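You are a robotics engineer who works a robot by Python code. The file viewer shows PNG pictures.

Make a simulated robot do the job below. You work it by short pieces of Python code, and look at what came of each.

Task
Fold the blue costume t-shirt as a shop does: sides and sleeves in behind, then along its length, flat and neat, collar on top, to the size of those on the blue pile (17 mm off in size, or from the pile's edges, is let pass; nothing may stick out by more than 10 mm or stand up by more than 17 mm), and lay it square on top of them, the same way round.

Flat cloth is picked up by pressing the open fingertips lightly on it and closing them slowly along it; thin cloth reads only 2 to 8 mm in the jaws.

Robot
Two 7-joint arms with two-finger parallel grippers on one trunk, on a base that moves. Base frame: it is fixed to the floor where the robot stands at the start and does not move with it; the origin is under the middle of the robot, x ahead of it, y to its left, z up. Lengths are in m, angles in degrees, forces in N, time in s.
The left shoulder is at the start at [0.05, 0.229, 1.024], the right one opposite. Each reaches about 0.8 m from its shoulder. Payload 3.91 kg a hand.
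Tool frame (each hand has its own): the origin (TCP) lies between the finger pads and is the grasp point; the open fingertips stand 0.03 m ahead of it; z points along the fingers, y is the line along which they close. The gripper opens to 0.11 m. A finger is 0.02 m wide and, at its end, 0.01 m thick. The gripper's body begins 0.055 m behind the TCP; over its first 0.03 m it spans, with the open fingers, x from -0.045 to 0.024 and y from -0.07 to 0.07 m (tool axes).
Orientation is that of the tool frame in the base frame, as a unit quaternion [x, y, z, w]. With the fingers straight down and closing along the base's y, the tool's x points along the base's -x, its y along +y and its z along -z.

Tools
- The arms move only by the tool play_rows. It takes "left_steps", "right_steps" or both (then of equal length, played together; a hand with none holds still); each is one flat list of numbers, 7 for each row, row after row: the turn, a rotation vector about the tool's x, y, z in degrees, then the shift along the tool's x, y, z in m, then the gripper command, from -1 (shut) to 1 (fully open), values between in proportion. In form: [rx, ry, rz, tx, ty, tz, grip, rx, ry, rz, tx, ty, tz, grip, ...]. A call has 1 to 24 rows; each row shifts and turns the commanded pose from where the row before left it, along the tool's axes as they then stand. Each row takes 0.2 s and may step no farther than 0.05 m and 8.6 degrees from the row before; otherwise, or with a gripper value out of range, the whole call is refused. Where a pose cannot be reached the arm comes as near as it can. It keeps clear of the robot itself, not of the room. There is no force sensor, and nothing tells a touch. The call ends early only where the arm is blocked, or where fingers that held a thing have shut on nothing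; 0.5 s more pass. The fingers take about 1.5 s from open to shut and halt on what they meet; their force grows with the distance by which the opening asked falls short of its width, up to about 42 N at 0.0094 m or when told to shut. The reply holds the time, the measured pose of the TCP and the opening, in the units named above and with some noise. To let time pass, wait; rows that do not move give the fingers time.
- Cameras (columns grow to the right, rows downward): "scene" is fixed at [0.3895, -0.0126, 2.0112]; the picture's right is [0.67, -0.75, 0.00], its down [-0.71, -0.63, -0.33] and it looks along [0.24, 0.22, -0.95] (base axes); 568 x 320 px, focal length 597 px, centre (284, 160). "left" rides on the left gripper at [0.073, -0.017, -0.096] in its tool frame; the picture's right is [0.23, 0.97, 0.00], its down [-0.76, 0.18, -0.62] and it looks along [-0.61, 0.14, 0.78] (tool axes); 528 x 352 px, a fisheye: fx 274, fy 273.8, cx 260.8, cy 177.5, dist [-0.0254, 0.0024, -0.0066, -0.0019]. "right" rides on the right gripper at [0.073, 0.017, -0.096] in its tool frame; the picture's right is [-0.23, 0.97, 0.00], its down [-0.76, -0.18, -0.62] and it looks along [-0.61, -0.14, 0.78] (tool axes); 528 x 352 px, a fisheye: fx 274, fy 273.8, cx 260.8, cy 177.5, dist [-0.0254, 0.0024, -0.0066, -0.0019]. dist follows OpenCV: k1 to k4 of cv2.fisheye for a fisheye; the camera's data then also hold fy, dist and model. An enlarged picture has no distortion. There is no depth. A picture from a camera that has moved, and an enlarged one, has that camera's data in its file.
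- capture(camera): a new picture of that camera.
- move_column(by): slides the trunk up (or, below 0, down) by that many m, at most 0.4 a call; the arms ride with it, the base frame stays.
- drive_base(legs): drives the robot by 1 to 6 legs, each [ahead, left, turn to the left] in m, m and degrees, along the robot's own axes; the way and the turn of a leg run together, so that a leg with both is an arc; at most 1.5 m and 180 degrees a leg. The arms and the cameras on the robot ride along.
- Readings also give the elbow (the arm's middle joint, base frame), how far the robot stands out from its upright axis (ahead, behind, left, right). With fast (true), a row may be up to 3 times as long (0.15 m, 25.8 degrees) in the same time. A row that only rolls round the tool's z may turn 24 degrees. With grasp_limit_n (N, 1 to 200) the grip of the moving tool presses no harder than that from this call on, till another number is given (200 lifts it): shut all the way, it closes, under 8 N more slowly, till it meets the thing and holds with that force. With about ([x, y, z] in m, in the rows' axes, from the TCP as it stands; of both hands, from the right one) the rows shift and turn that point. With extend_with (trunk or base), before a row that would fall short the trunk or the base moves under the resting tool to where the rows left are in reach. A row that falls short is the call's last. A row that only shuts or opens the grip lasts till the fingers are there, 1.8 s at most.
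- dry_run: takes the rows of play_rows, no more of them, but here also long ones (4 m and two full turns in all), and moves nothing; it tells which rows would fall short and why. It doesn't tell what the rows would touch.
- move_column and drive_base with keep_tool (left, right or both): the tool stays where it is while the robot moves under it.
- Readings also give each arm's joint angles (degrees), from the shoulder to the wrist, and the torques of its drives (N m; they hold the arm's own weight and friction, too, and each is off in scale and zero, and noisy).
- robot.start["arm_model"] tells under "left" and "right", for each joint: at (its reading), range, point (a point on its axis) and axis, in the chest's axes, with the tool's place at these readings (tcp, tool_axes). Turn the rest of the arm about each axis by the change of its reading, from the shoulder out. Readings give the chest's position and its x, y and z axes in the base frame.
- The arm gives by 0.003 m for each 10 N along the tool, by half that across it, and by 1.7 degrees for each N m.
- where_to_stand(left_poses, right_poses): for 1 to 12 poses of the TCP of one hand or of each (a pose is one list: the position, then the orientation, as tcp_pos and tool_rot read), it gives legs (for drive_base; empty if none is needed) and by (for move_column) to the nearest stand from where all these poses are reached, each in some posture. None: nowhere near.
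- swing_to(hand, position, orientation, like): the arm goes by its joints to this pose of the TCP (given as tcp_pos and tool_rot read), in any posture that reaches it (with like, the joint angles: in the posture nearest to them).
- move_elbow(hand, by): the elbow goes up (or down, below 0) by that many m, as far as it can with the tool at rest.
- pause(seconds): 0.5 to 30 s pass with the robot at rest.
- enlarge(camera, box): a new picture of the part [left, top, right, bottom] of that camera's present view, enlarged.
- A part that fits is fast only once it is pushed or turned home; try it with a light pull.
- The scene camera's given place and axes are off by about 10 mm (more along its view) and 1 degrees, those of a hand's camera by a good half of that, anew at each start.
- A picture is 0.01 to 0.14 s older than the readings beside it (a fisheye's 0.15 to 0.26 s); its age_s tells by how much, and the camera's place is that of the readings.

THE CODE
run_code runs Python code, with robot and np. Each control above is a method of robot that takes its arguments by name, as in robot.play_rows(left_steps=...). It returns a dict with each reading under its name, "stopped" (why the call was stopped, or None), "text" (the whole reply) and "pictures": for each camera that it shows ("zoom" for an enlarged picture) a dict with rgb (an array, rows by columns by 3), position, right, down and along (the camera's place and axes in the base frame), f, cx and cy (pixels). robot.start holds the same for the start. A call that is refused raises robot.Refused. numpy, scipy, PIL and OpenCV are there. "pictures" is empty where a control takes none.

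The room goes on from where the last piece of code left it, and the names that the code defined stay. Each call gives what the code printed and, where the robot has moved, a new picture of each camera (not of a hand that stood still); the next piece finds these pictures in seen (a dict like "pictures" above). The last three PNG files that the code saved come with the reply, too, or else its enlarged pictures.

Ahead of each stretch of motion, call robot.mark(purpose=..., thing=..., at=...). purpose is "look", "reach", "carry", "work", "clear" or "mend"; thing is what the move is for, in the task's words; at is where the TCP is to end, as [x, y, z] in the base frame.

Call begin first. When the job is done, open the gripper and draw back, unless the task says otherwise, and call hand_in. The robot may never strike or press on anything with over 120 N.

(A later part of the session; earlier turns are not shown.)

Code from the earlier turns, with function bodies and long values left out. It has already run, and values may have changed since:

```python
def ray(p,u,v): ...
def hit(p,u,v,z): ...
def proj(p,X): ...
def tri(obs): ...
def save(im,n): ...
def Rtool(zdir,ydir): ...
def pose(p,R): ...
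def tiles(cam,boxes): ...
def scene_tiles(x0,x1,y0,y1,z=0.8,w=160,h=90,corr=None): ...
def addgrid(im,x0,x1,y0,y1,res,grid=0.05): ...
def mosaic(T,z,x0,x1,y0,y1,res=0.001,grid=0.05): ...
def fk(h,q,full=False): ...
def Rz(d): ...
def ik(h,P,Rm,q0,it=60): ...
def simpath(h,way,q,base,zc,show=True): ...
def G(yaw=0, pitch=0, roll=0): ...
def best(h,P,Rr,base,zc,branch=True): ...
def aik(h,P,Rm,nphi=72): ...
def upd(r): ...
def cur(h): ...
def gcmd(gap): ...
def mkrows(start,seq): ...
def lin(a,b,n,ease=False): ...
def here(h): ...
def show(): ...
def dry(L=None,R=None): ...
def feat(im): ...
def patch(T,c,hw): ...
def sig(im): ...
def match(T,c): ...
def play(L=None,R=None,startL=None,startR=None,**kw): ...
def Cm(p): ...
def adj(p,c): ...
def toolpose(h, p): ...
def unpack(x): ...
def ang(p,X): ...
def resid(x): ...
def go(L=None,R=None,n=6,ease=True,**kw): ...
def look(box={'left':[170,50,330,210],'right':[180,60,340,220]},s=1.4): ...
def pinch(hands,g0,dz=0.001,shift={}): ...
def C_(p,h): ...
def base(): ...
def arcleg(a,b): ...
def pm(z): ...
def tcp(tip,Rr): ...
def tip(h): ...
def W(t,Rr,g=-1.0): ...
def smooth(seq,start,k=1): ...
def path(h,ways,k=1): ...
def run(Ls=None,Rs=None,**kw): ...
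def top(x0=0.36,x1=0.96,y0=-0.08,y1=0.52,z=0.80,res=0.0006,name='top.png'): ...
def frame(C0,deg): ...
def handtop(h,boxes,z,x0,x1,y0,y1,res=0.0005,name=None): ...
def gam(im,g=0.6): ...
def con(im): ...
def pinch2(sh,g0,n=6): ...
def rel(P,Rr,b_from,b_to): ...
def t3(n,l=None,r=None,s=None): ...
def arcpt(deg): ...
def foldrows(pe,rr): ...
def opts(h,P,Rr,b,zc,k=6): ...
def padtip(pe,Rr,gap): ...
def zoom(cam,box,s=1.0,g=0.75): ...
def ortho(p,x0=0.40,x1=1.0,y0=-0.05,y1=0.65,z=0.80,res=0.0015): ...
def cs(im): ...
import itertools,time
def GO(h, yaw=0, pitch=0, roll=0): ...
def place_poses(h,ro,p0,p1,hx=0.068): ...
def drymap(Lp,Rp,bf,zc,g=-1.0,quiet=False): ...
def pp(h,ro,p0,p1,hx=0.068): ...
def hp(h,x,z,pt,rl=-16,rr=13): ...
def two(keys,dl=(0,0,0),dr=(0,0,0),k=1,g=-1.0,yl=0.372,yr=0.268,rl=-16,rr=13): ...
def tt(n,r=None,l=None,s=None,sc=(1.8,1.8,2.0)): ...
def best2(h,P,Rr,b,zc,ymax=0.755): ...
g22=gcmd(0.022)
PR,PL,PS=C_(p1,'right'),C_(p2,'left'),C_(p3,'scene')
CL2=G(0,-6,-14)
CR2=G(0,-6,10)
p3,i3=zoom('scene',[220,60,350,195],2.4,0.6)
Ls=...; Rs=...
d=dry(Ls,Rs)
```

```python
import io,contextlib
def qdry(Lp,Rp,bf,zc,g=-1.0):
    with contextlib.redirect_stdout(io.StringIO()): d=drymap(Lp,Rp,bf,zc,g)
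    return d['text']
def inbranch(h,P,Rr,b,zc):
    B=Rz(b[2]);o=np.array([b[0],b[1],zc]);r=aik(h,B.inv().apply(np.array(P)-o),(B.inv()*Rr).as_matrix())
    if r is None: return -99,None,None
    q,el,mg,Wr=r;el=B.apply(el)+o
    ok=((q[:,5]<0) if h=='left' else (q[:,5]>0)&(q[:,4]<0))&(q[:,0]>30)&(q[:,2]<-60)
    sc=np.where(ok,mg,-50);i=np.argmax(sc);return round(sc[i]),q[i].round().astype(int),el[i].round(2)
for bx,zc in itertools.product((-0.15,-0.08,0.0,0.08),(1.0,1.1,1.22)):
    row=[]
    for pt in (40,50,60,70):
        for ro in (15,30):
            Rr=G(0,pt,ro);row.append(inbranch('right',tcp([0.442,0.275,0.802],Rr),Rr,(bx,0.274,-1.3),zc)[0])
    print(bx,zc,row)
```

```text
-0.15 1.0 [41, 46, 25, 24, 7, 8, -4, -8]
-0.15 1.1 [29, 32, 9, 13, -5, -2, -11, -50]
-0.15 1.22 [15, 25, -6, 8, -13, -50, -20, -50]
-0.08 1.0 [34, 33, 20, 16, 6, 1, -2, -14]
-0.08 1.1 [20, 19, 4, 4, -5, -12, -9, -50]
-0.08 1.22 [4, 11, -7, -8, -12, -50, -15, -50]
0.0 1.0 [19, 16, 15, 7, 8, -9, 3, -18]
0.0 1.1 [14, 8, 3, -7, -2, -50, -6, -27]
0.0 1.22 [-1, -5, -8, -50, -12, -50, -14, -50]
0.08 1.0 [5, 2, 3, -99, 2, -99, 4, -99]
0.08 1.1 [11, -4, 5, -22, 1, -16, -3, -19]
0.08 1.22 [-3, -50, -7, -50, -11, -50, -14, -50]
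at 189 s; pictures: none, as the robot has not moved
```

```python
robot.mark(purpose='mend',thing='blue costume t-shirt (lay the strip flat, hem over the edge)',at=[0.417,0.395,0.828])
r=upd(robot.drive_base(legs=[[-0.31,0,0]],keep_tool='both'));CMD={}
r=upd(robot.move_column(by=-0.19,keep_tool='both'));show()
print(tip('left'),tip('right'))
Ls,Rs=two([(0.51,0.875,14,3),(0.465,0.836,32,3),(0.438,0.810,45,3)],dr=(0.003,0,0.0),yl=0.390,yr=0.234,rl=-12,rr=12)
d=dry(Ls,Rs)
if 'every row' in d['text'] and not r['stopped']:
    r=run(Ls,Rs);show()
    T=top(0.38,0.92,0.04,0.58,0.803,0.00055)
```

```text
left [0.5506, 0.3906, 0.944] [0.698, 0.704, -0.121, 0.049] gap 0.0034 q [105.0, 21.7, -102.5, 57.9, 120.0, -88.1, -53.1] tq [19.03, 0.98, 6.02, -1.17, 0.19, 0.04, -0.05] elb [0.3173, 0.5991, 1.1129]
right [0.5524, 0.2295, 0.9425] [0.708, 0.696, 0.038, -0.109] gap 0.0038 q [102.2, 6.5, -98.5, 44.9, -63.3, 91.1, -52.2] tq [10.7, 1.68, 2.3, -1.02, 0.31, -0.08, -0.25] elb [0.3188, 0.0279, 1.1031]
base [-0.0289, 0.2831, -1.5] chest [-0.0282, 0.2826, 1.0406] out [0.65, 0.3, 0.39, 0.31] t 199.3
[0.54760187 0.38343585 0.91502266] [0.54945947 0.23572339 0.9133003 ]
every row is in reach
left at [0.417  0.3952 0.8305] err mm [-0.3 -1.  -0.2] deg [-0.  -0.2 -0. ] gap 0.003 tq [12.33, 0.01, 6.46, 0.25, -0.27, -0.52, -0.01]
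right at [0.4196 0.2275 0.8309] err mm [-0.7 -0.3  0.2] deg [ 0.3 -0.2  0.4] gap 0.0038 tq [6.73, 1.16, 2.75, -0.27, 0.03, 0.17, -0.23]
left [0.417, 0.3952, 0.8305] [0.678, 0.621, 0.202, 0.339] gap 0.003 q [100.8, 45.7, -119.7, 133.2, 29.4, -63.1, 16.0] tq [12.33, 0.01, 6.46, 0.25, -0.27, -0.52, -0.01] elb [0.2611, 0.7129, 1.072]
right [0.4196, 0.2275, 0.8309] [0.619, 0.679, 0.341, 0.199] gap 0.0038 q [101.3, 28.6, -117.9, 125.8, -146.5, 64.5, 21.8] tq [6.73, 1.16, 2.75, -0.27, 0.03, 0.17, -0.23] elb [0.289, -0.0881, 1.0852]
base [-0.0289, 0.2831, -1.5] chest [-0.0285, 0.2825, 1.0391] out [0.48, 0.3, 0.51, 0.43] t 201.6
at 202 s; pictures: scene, right, left, top.png
```

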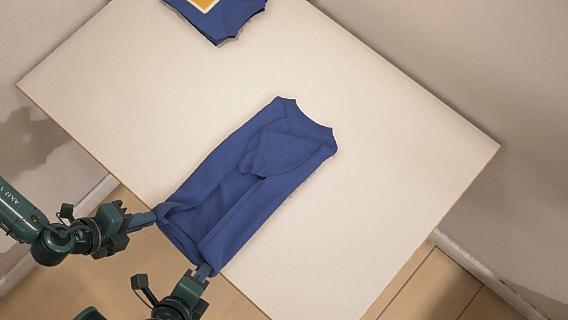

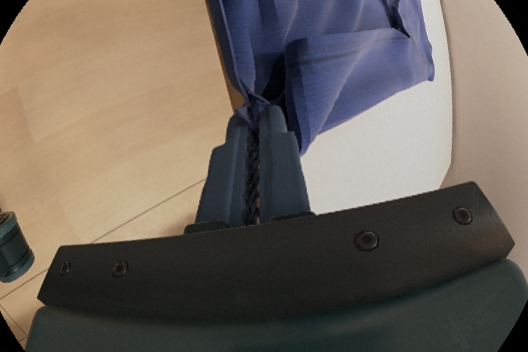

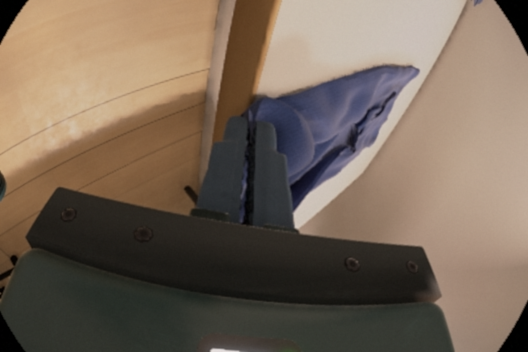

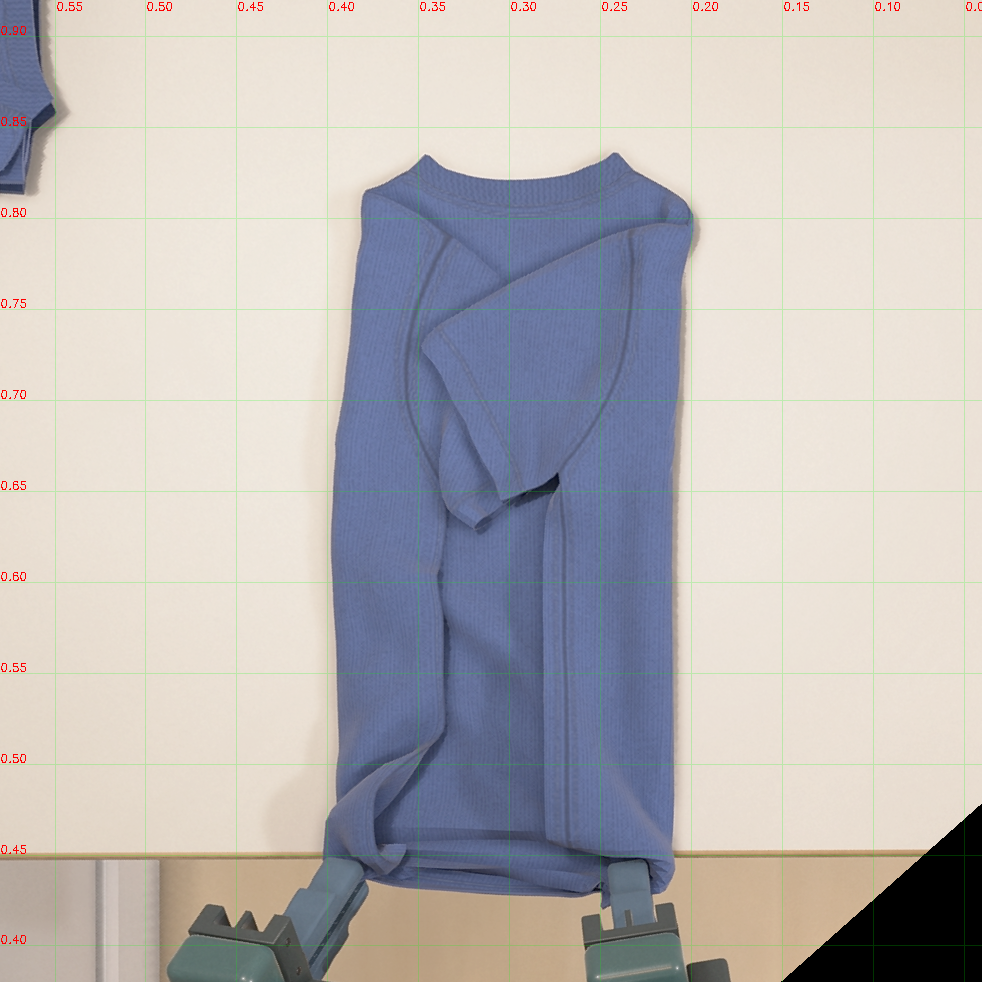

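```python
p1,i1=zoom('right',[190,0,370,170],1.8,0.6);p2,i2=zoom('left',[205,70,345,210],1.8,0.6);p3,i3=zoom('scene',[135,185,245,285],2.6,0.6)
save(i1,'z1.png');save(i2,'z2.png');save(i3,'z3.png')
```

```text
at 202 s; pictures: z1.png, z2.png, z3.png
```

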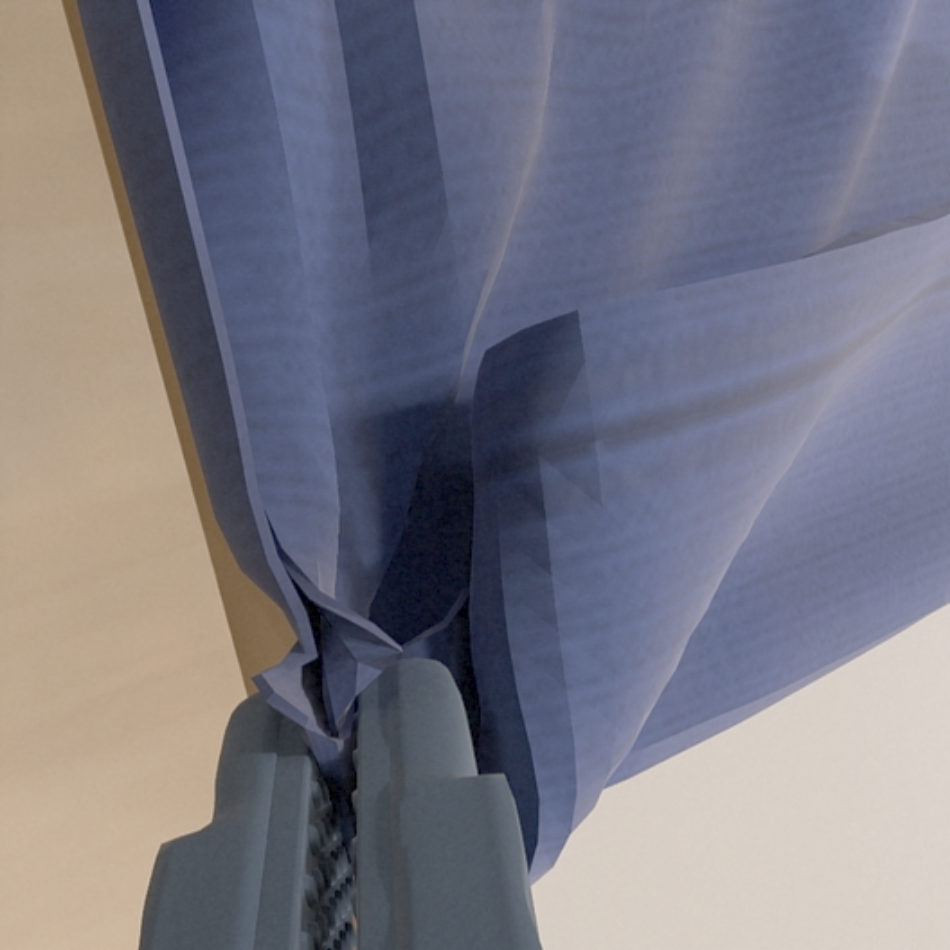

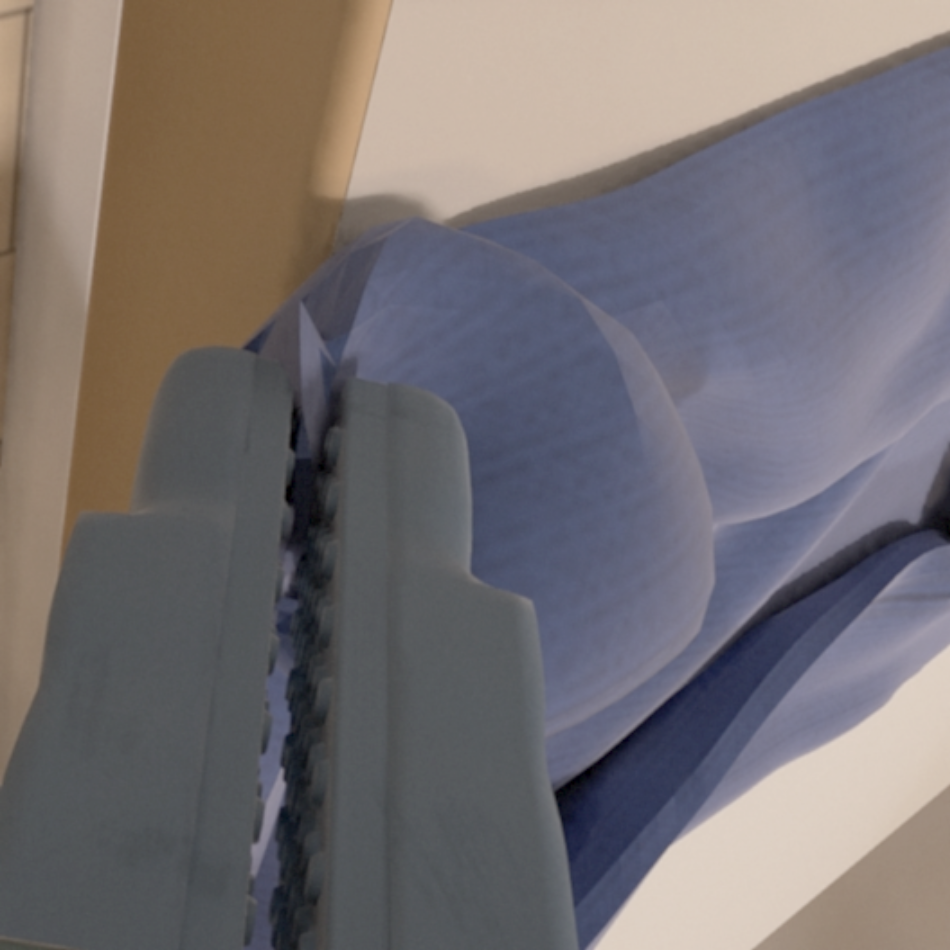

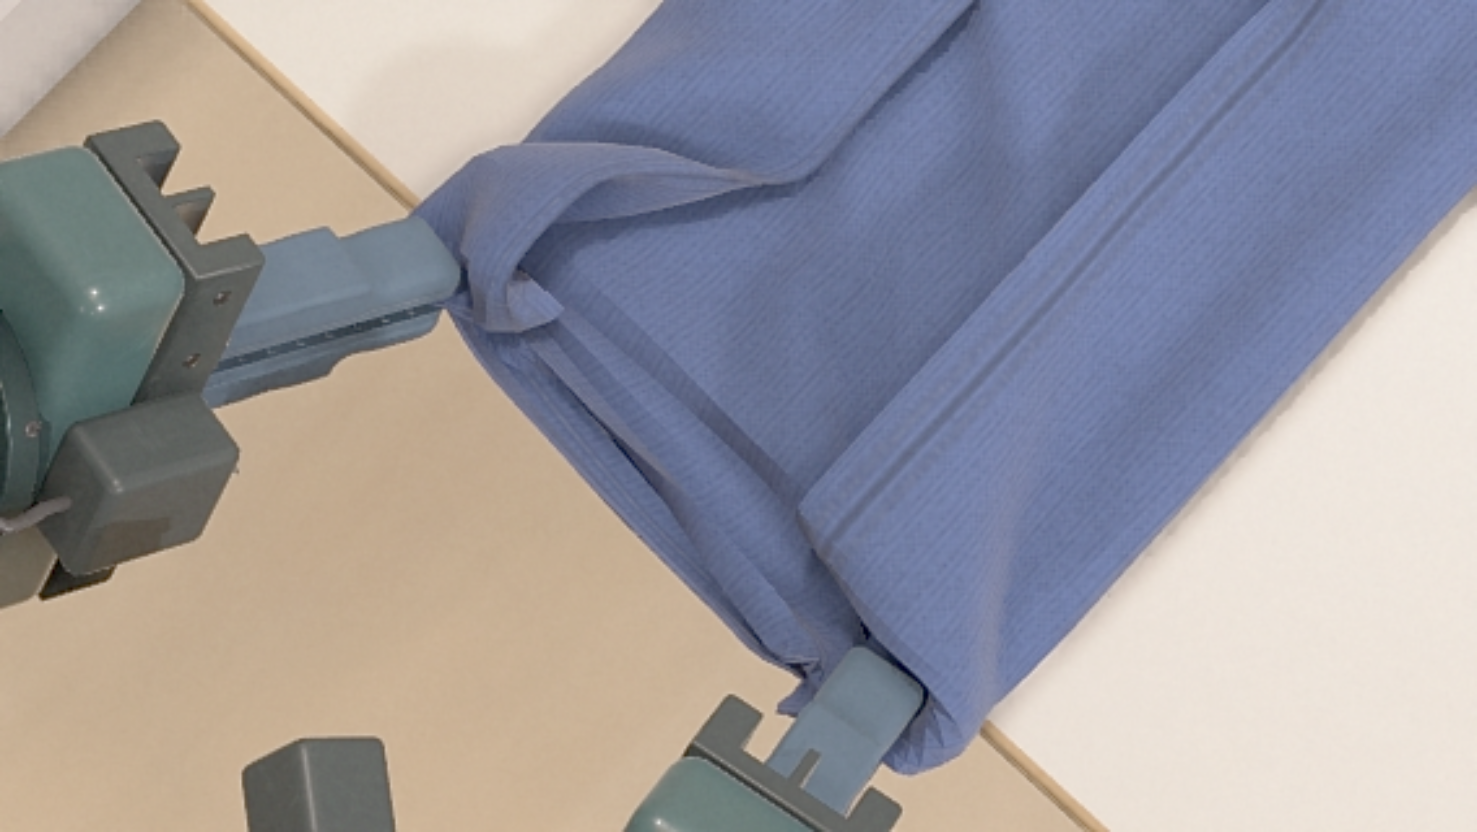

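```python
g45=gcmd(0.045)
Ls,Rs=two([(0.412,0.795,45,2),(0.395,0.765,45,2)],dr=(0.003,0,0.0),yl=0.386,yr=0.228,rl=-12,rr=12)
Ls+=lin(Ls[-1],W([0.392,0.388,0.768],G(0,45,-12),g45),3)+lin(W([0.392,0.388,0.768],G(0,45,-12),g45),W([0.395,0.40,0.84],G(0,42,-12),g45),3)
Rs+=lin(Rs[-1],W([0.395,0.226,0.768],G(0,45,12),g45),3)+lin(W([0.395,0.226,0.768],G(0,45,12),g45),W([0.398,0.215,0.84],G(0,42,12),g45),3)
# rise only after the fingers have backed off the hanging hem
for S_ in (Ls,Rs):
    S_[7]=(S_[7][0]+np.array([-0.012,0,-0.004]),S_[7][1],S_[7][2]);S_[8]=(S_[8][0]+np.array([-0.012,0,0]),S_[8][1],S_[8][2])
d=dry(Ls,Rs)
if 'every row' in d['text']:
    robot.mark(purpose='mend',thing='blue costume t-shirt (let the curled hem hang out)',at=[0.375,0.406,0.862])
    r=run(Ls,Rs);show()
    T=top(0.38,0.92,0.04,0.58,0.803,0.00055)
    p1,i1=zoom('right',[130,0,400,200],1.8,0.6);p2,i2=zoom('left',[150,70,400,260],1.8,0.6);save(i1,'z1.png');save(i2,'z2.png')
```

```text
every row is in reach
left at [0.3754 0.4066 0.8618] err mm [ 0.   0.4 -0. ] deg [-0.2  0.2  0. ] gap 0.0448 tq [10.56, -0.73, 5.81, 0.02, -0.43, -0.14, 0.01]
right at [0.3784 0.2081 0.8619] err mm [ 0.  -0.7  0.1] deg [0.3 0.2 0.1] gap 0.0452 tq [6.25, -0.77, 2.83, -0.25, -0.76, 0.11, -0.15]
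left [0.3754, 0.4066, 0.8618] [0.683, 0.631, 0.181, 0.321] gap 0.0448 q [106.9, 50.6, -117.8, 142.2, 39.2, -66.2, 13.7] tq [10.56, -0.73, 5.81, 0.02, -0.43, -0.14, 0.01] elb [0.2378, 0.7331, 1.0911]
right [0.3784, 0.2081, 0.8619] [0.631, 0.683, 0.322, 0.18] gap 0.0452 q [107.0, 33.7, -115.7, 135.4, -138.1, 67.6, 21.0] tq [6.25, -0.77, 2.83, -0.25, -0.76, 0.11, -0.15] elb [0.2701, -0.1119, 1.109]
base [-0.0289, 0.2831, -1.5] chest [-0.0283, 0.2826, 1.0392] out [0.45, 0.3, 0.52, 0.45] t 204.4
at 206 s; pictures: scene, right, left, top.png, z1.png, z2.png
```

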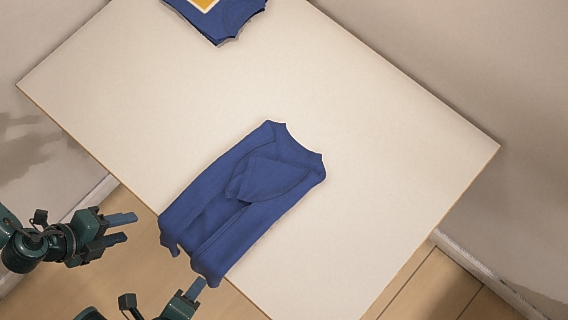

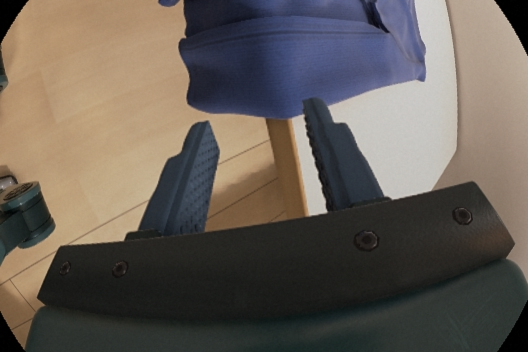

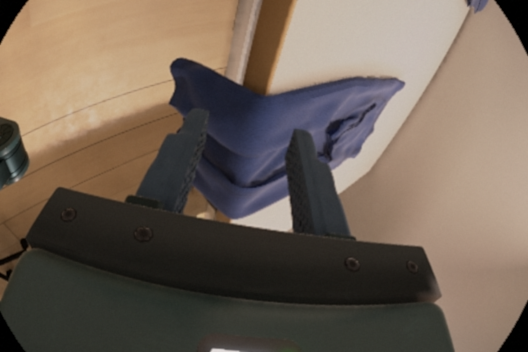

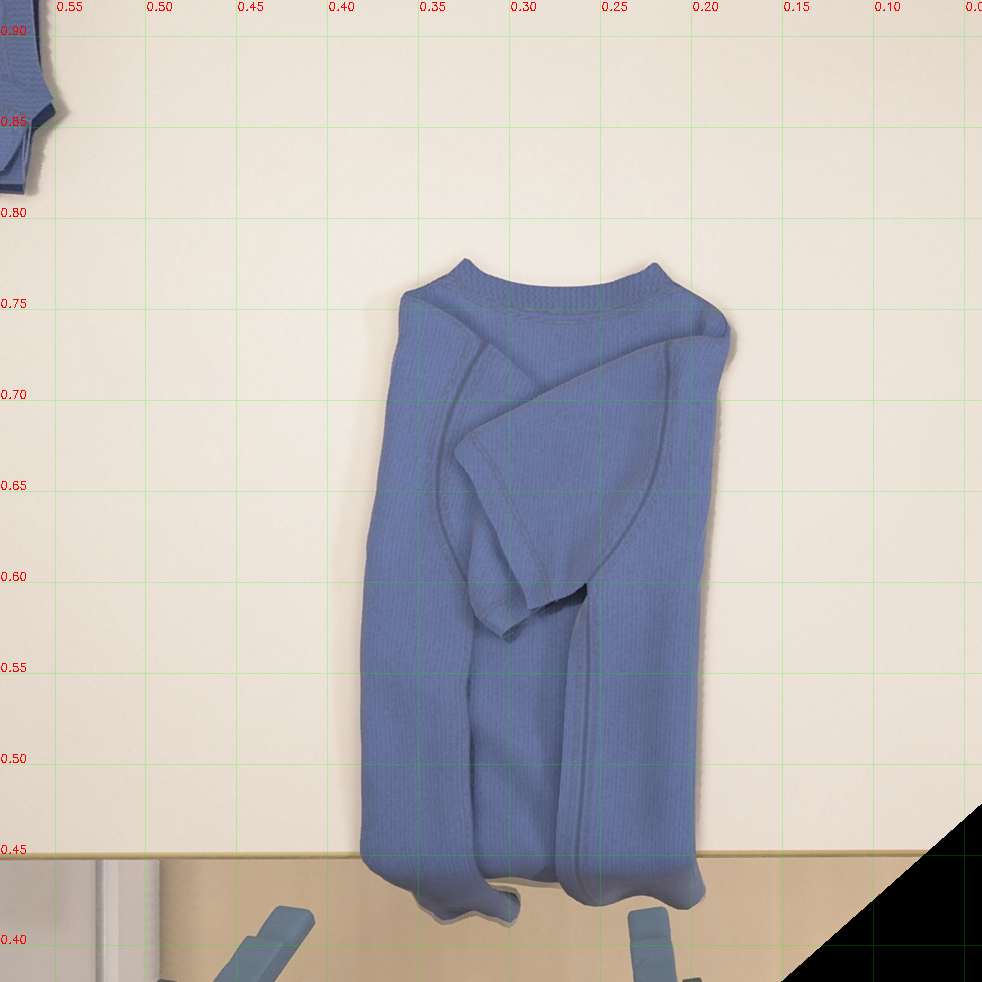

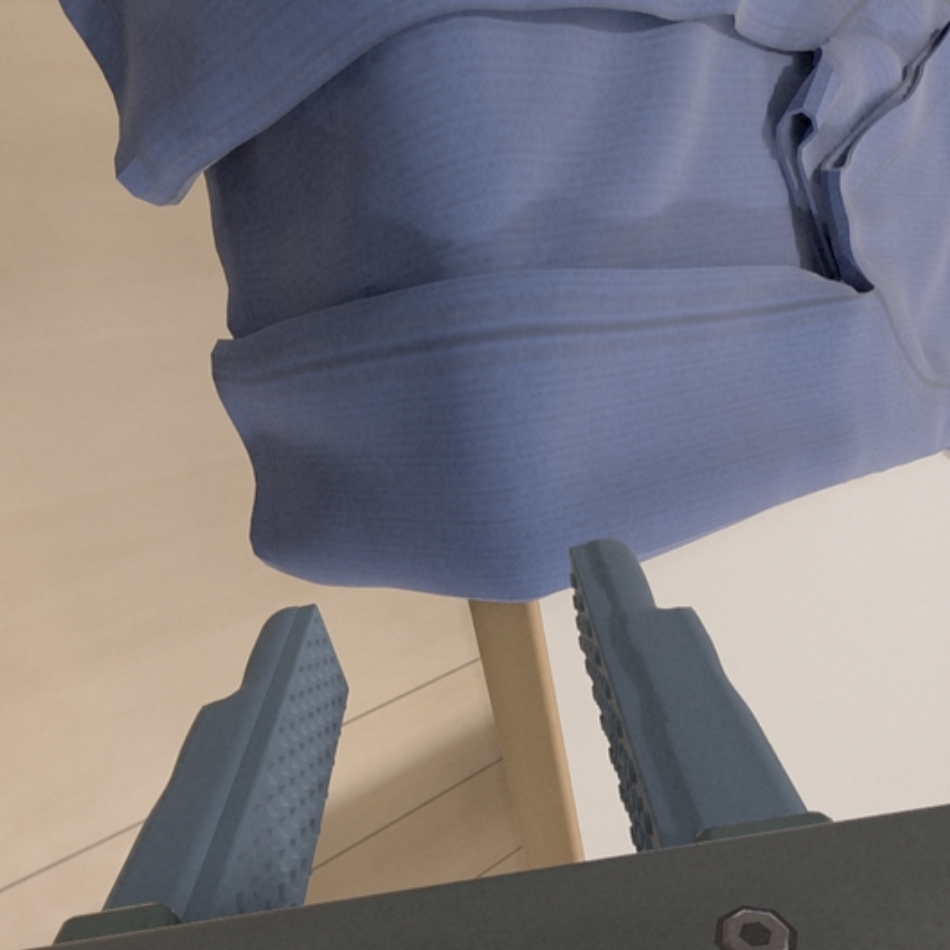

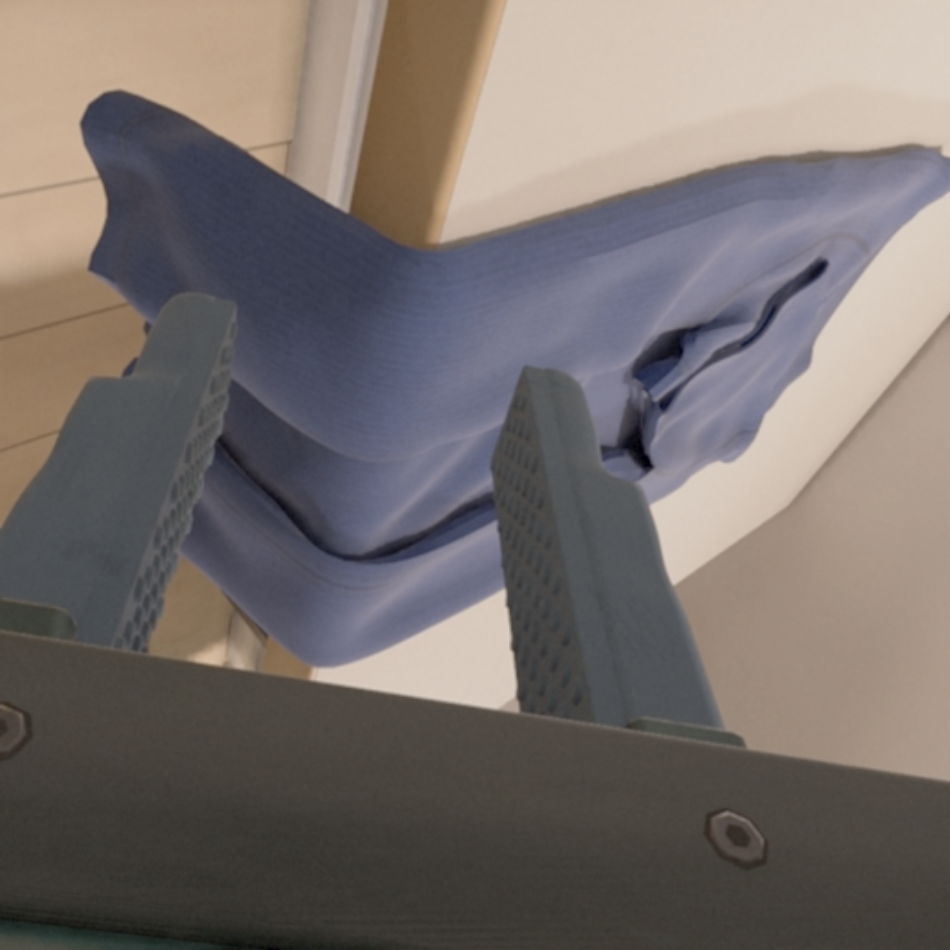

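```python
p3,i3=zoom('scene',[150,205,240,295],2.6,0.6);save(i3,'z3.png')
PR,PL,PS=C_(p1,'right'),C_(p2,'left'),C_(p3,'scene');print(PR['position'],PL['position'])
def onx(P_,u,v,x):
    d=ray(P_,u,v);return (P_['position']+d*(x-P_['position'][0])/d[0]).round(3)
for n,P_,uv in (('near flap inner end',PR,(215,345)),('near corner',PR,(255,550)),('far flap inner end',PR,(125,180)),('panel',PR,(215,250)),('far corner',PL,(100,100)),('far flap inner',PL,(92,268))):
    print(n,[onx(P_,uv[0]/1.8,uv[1]/1.8,x) for x in (0.425,0.44)])
tt('far flap inner',(122,178),(92,268),None)
```

```text
[0.32152186 0.24899283 0.94680138] [0.31307589 0.49871638 0.91576795]
near flap inner end [array([0.425, 0.281, 0.713]), array([0.44 , 0.286, 0.679])]
near corner [array([0.425, 0.22 , 0.691]), array([0.44 , 0.216, 0.654])]
far flap inner end [array([0.425, 0.33 , 0.688]), array([0.44 , 0.342, 0.65 ])]
panel [array([0.425, 0.3  , 0.732]), array([0.44 , 0.308, 0.701])]
far corner [array([0.425, 0.363, 0.683]), array([0.44 , 0.344, 0.652])]
far flap inner [array([0.425, 0.298, 0.672]), array([0.44 , 0.272, 0.64 ])]
far flap inner [0.4138 0.3245 0.7051] [array([-7. ,  1.7]), array([ 7. , -0.2])]
at 206 s; pictures: z3.png
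```

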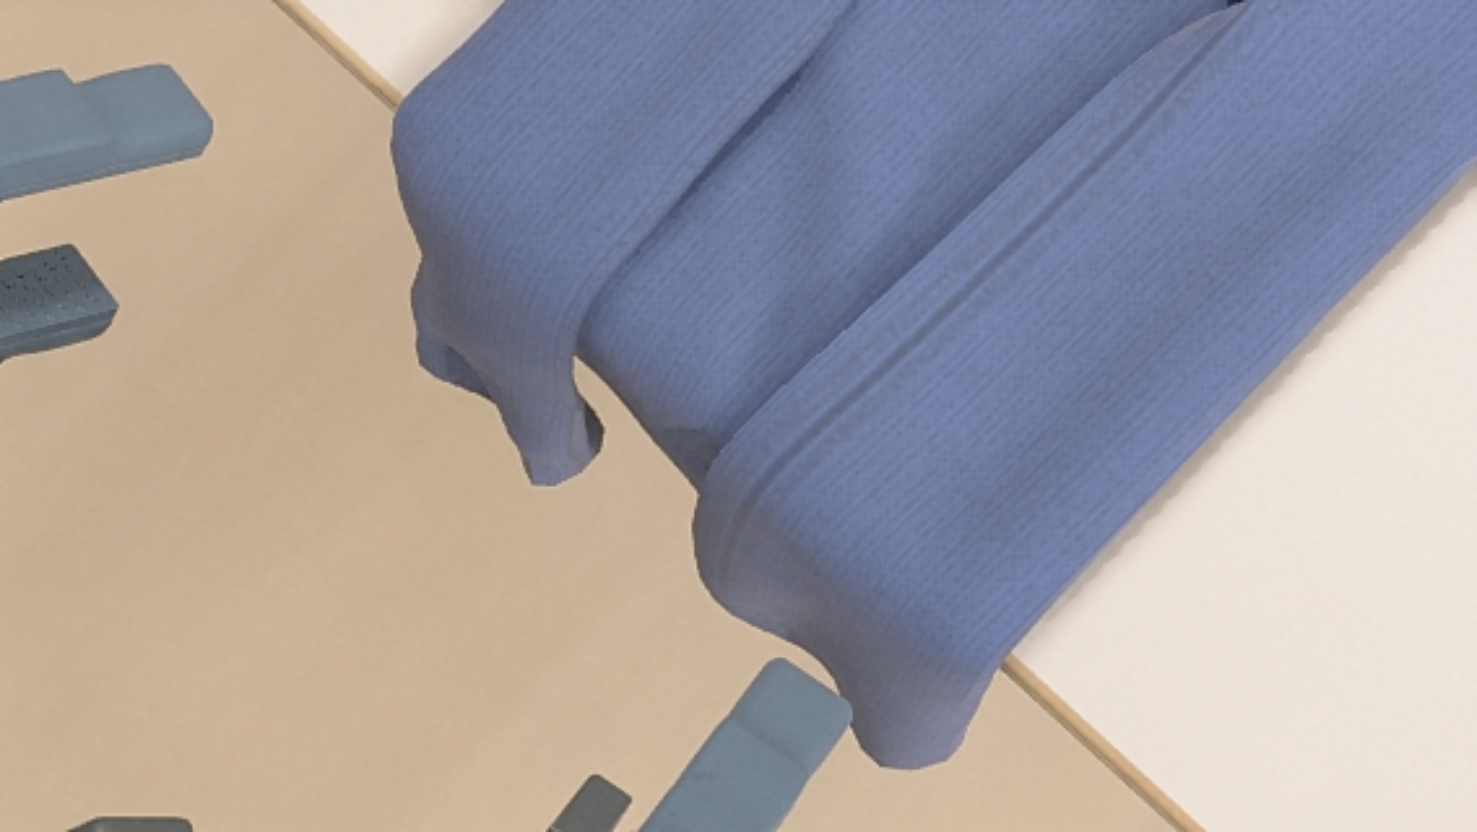

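```python
DL=G(0,36,-8);DR=G(0,36,8)
Ls=path('left',[(W([0.60,0.362,0.85],DL,-1.0),6),(W([0.635,0.356,0.825],DL),2),(W([0.635,0.356,0.8065],DL),2)],1)
Rs=path('right',[(W([0.60,0.212,0.852],DR,-1.0),6),(W([0.632,0.212,0.828],DR),2),(W([0.632,0.212,0.809],DR),2)],1)
d=dry(Ls+[W([0.719,0.368,0.8065],DL)],Rs+[W([0.723,0.224,0.809],DR)])
if 'every row' in d['text']:
    robot.mark(purpose='mend',thing='blue costume t-shirt (slide the strip back onto the table)',at=[0.70,0.37,0.83])
    r=run(Ls,Rs);show()
```

```text
every row is in reach
left at [0.6176 0.36   0.8307] err mm [ 0.1 -0.2  0.2] deg [-0.  -0.2 -0. ] gap 0.0 tq [16.77, 0.91, 6.06, -0.97, -0.06, 0.2, -0.06]
right at [0.6142 0.2079 0.836 ] err mm [-0.3  0.1  3. ] deg [ 0.3 -0.1 -0. ] gap 0.0 tq [8.11, -0.45, 2.79, -0.79, 0.15, -0.17, -0.19]
left [0.6176, 0.36, 0.8307] [0.686, 0.655, 0.172, 0.266] gap 0.0 q [98.4, 22.8, -114.0, 78.4, 70.1, -46.4, -21.7] tq [16.77, 0.91, 6.06, -0.97, -0.06, 0.2, -0.06] elb [0.3221, 0.605, 1.073]
right [0.6142, 0.2079, 0.836] [0.656, 0.685, 0.267, 0.17] gap 0.0 q [99.1, 17.5, -114.7, 75.2, -106.7, 45.3, -23.5] tq [8.11, -0.45, 2.79, -0.79, 0.15, -0.17, -0.19] elb [0.3121, -0.032, 1.0779]
base [-0.0289, 0.2831, -1.5] chest [-0.029, 0.2825, 1.0389] out [0.67, 0.3, 0.4, 0.38] t 208.9
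at 209 s; pictures: scene, right, left
```

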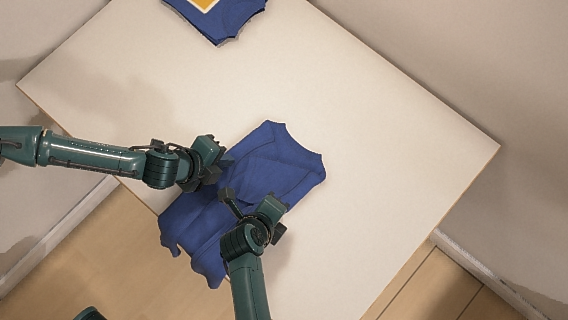

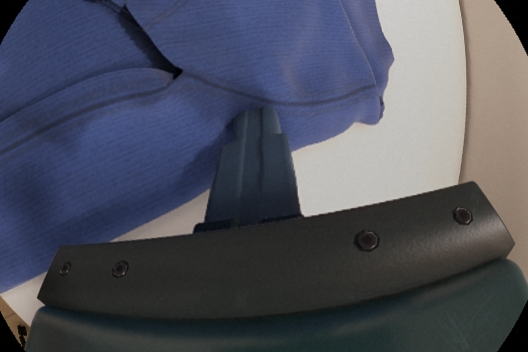

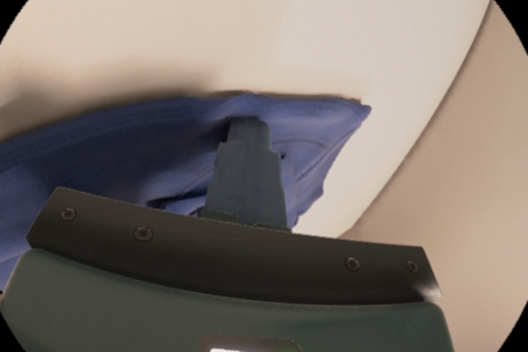

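```python
zl=0.803
r=run(path('left',[(W([0.635,0.356,zl],DL),1)],0),None)
e=cur('left')[0][2]-CMD['left'][0][2]
if e<0.0018:
    zl-=0.0028-e;r=run(path('left',[(W([0.635,0.356,zl],DL),1)],0),None)
Ls=path('left',[(W([0.719,0.368,zl],DL),8)],0);Rs=path('right',[(W([0.723,0.224,0.8092],DR),8)],0)
r=run(Ls,Rs)
T=top(0.38,0.92,0.04,0.58,0.803,0.00055)
```

```text
left at [0.6174 0.3599 0.8302] err mm [-0.1 -0.3  3.2] deg [-0.1 -0.3 -0.1] gap 0.0 tq [13.57, 0.13, 4.44, -0.39, 0.14, 0.11, 0.03]
left at [0.7013 0.3717 0.8304] err mm [-0.2 -0.5  3.4] deg [-0.1 -0.4 -0.2] gap 0.0 tq [15.96, 0.62, 3.24, -0.7, 0.03, 0.03, 0.04]
right at [0.7041 0.2196 0.8364] err mm [-1.4 -0.2  3.2] deg [ 0.2 -0.   0.1] gap 0.0 tq [9.36, 0.25, 1.16, -0.82, -0.1, -0.23, -0.13]
at 212 s; pictures: scene, right, left, top.png
```

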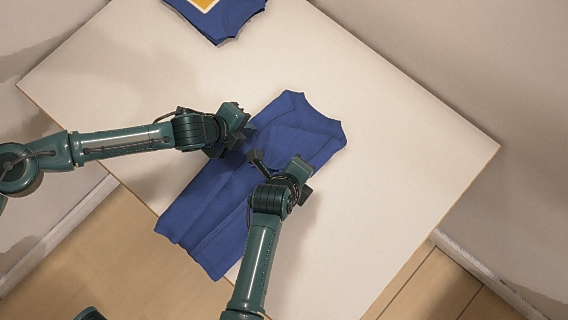

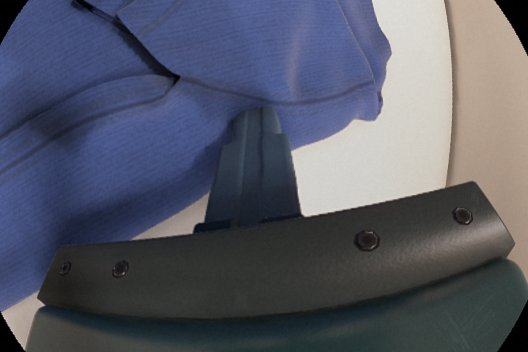

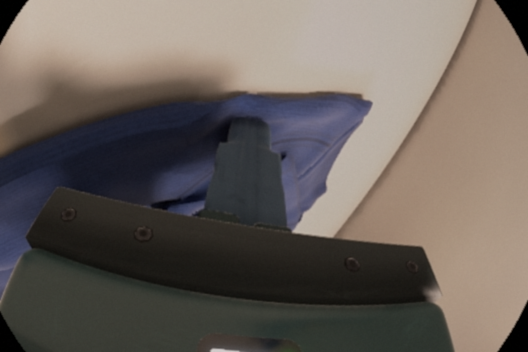

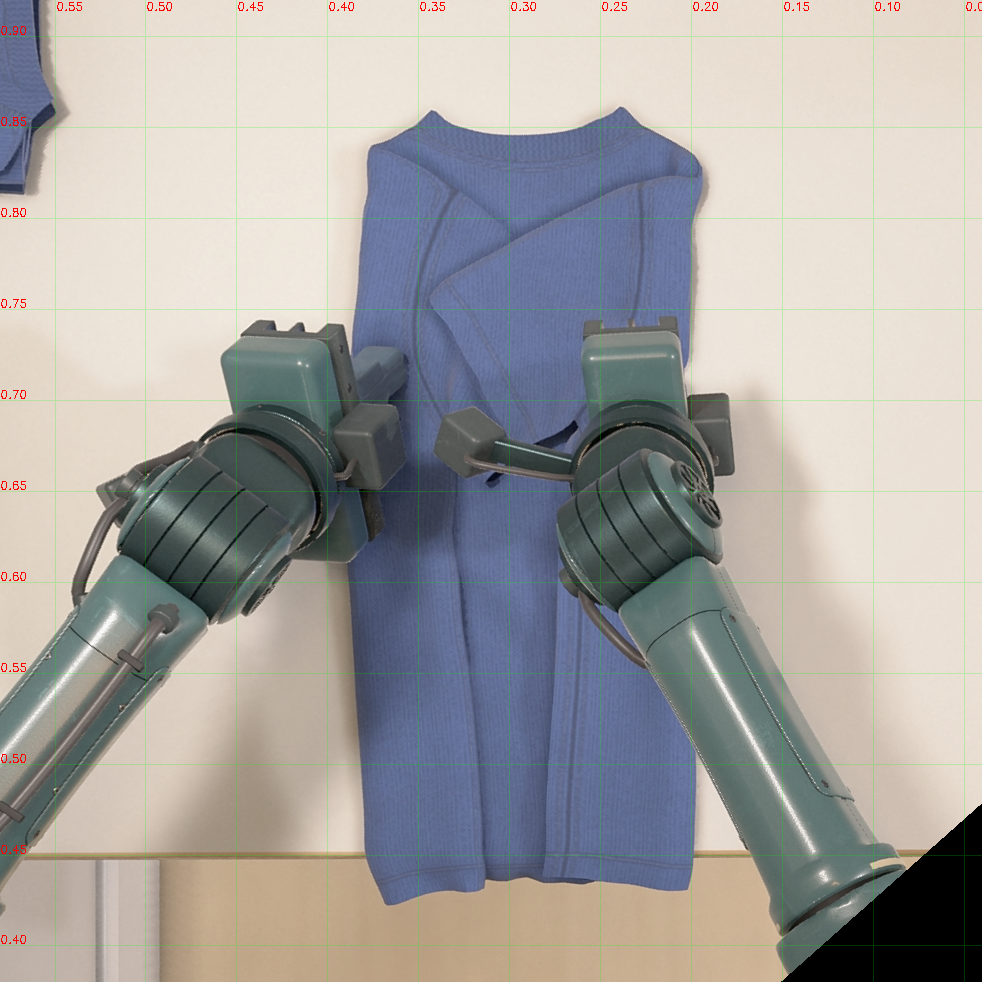

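```python
g40=gcmd(0.04);KL=G(0,52,-19);KR=G(0,52,17)
Ls=path('left',[(W([0.714,0.368,zl],DL),2)],0);Rs=path('right',[(W([0.713,0.224,0.8092],DR),2)],0)
def cont(h,S_,ways,k=1):
    a=S_[-1];out=[]
    for w_,n in ways: out+=lin(a,w_,n);a=w_
    return S_+smooth(out,S_[-1],k)
Ls=cont('left',Ls,[(W([0.712,0.368,0.828],DL),2),(W([0.68,0.368,0.852],DL,-0.9),1),(W([0.46,0.355,0.86],G(0,48,-17),g40),6),(W([0.412,0.350,0.828],KL,g40),3)])
Rs=cont('right',Rs,[(W([0.711,0.224,0.831],DR),2),(W([0.68,0.224,0.854],DR,-0.9),1),(W([0.46,0.235,0.862],G(0,48,15),g40),6),(W([0.416,0.240,0.830],KR,g40),3)])
d=dry(Ls,Rs)
if 'every row' in d['text']:
    robot.mark(purpose='reach',thing='blue costume t-shirt (overhanging hem)',at=[0.39,0.36,0.845])
    r=run(Ls,Rs);show()
    T=top(0.38,0.92,0.04,0.58,0.803,0.00055)
    p1,i1=zoom('right',[170,10,370,200],1.8,0.6);p2,i2=zoom('left',[170,40,360,230],1.8,0.6);save(i1,'z1.png');save(i2,'z2.png')
```

```text
every row is in reach
left at [0.3897 0.3592 0.8452] err mm [ 0.1 -0.6 -0.3] deg [-0.3 -0.1 -0.1] gap 0.0399 tq [11.66, 0.62, 5.88, 0.76, -0.43, -0.01, -0.06]
right at [0.3923 0.2311 0.8471] err mm [-1.1 -0.1 -0.6] deg [ 0.2 -0.1 -0.1] gap 0.0399 tq [7.06, -0.24, 3.56, 0.47, -0.89, 0.19, -0.16]
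left [0.3897, 0.3592, 0.8452] [0.677, 0.575, 0.2, 0.413] gap 0.0399 q [95.8, 43.7, -117.3, 138.9, 16.3, -67.1, 21.3] tq [11.66, 0.62, 5.88, 0.76, -0.43, -0.01, -0.06] elb [0.2701, 0.705, 1.0539]
right [0.3923, 0.2311, 0.8471] [0.583, 0.673, 0.402, 0.213] gap 0.0399 q [99.8, 30.8, -118.3, 133.8, -158.8, 69.4, 26.5] tq [7.06, -0.24, 3.56, 0.47, -0.89, 0.19, -0.16] elb [0.284, -0.099, 1.077]
base [-0.0289, 0.2831, -1.5] chest [-0.0283, 0.2824, 1.0394] out [0.46, 0.3, 0.5, 0.44] t 215.1
at 215 s; pictures: scene, right, left, top.png, z1.png, z2.png
```

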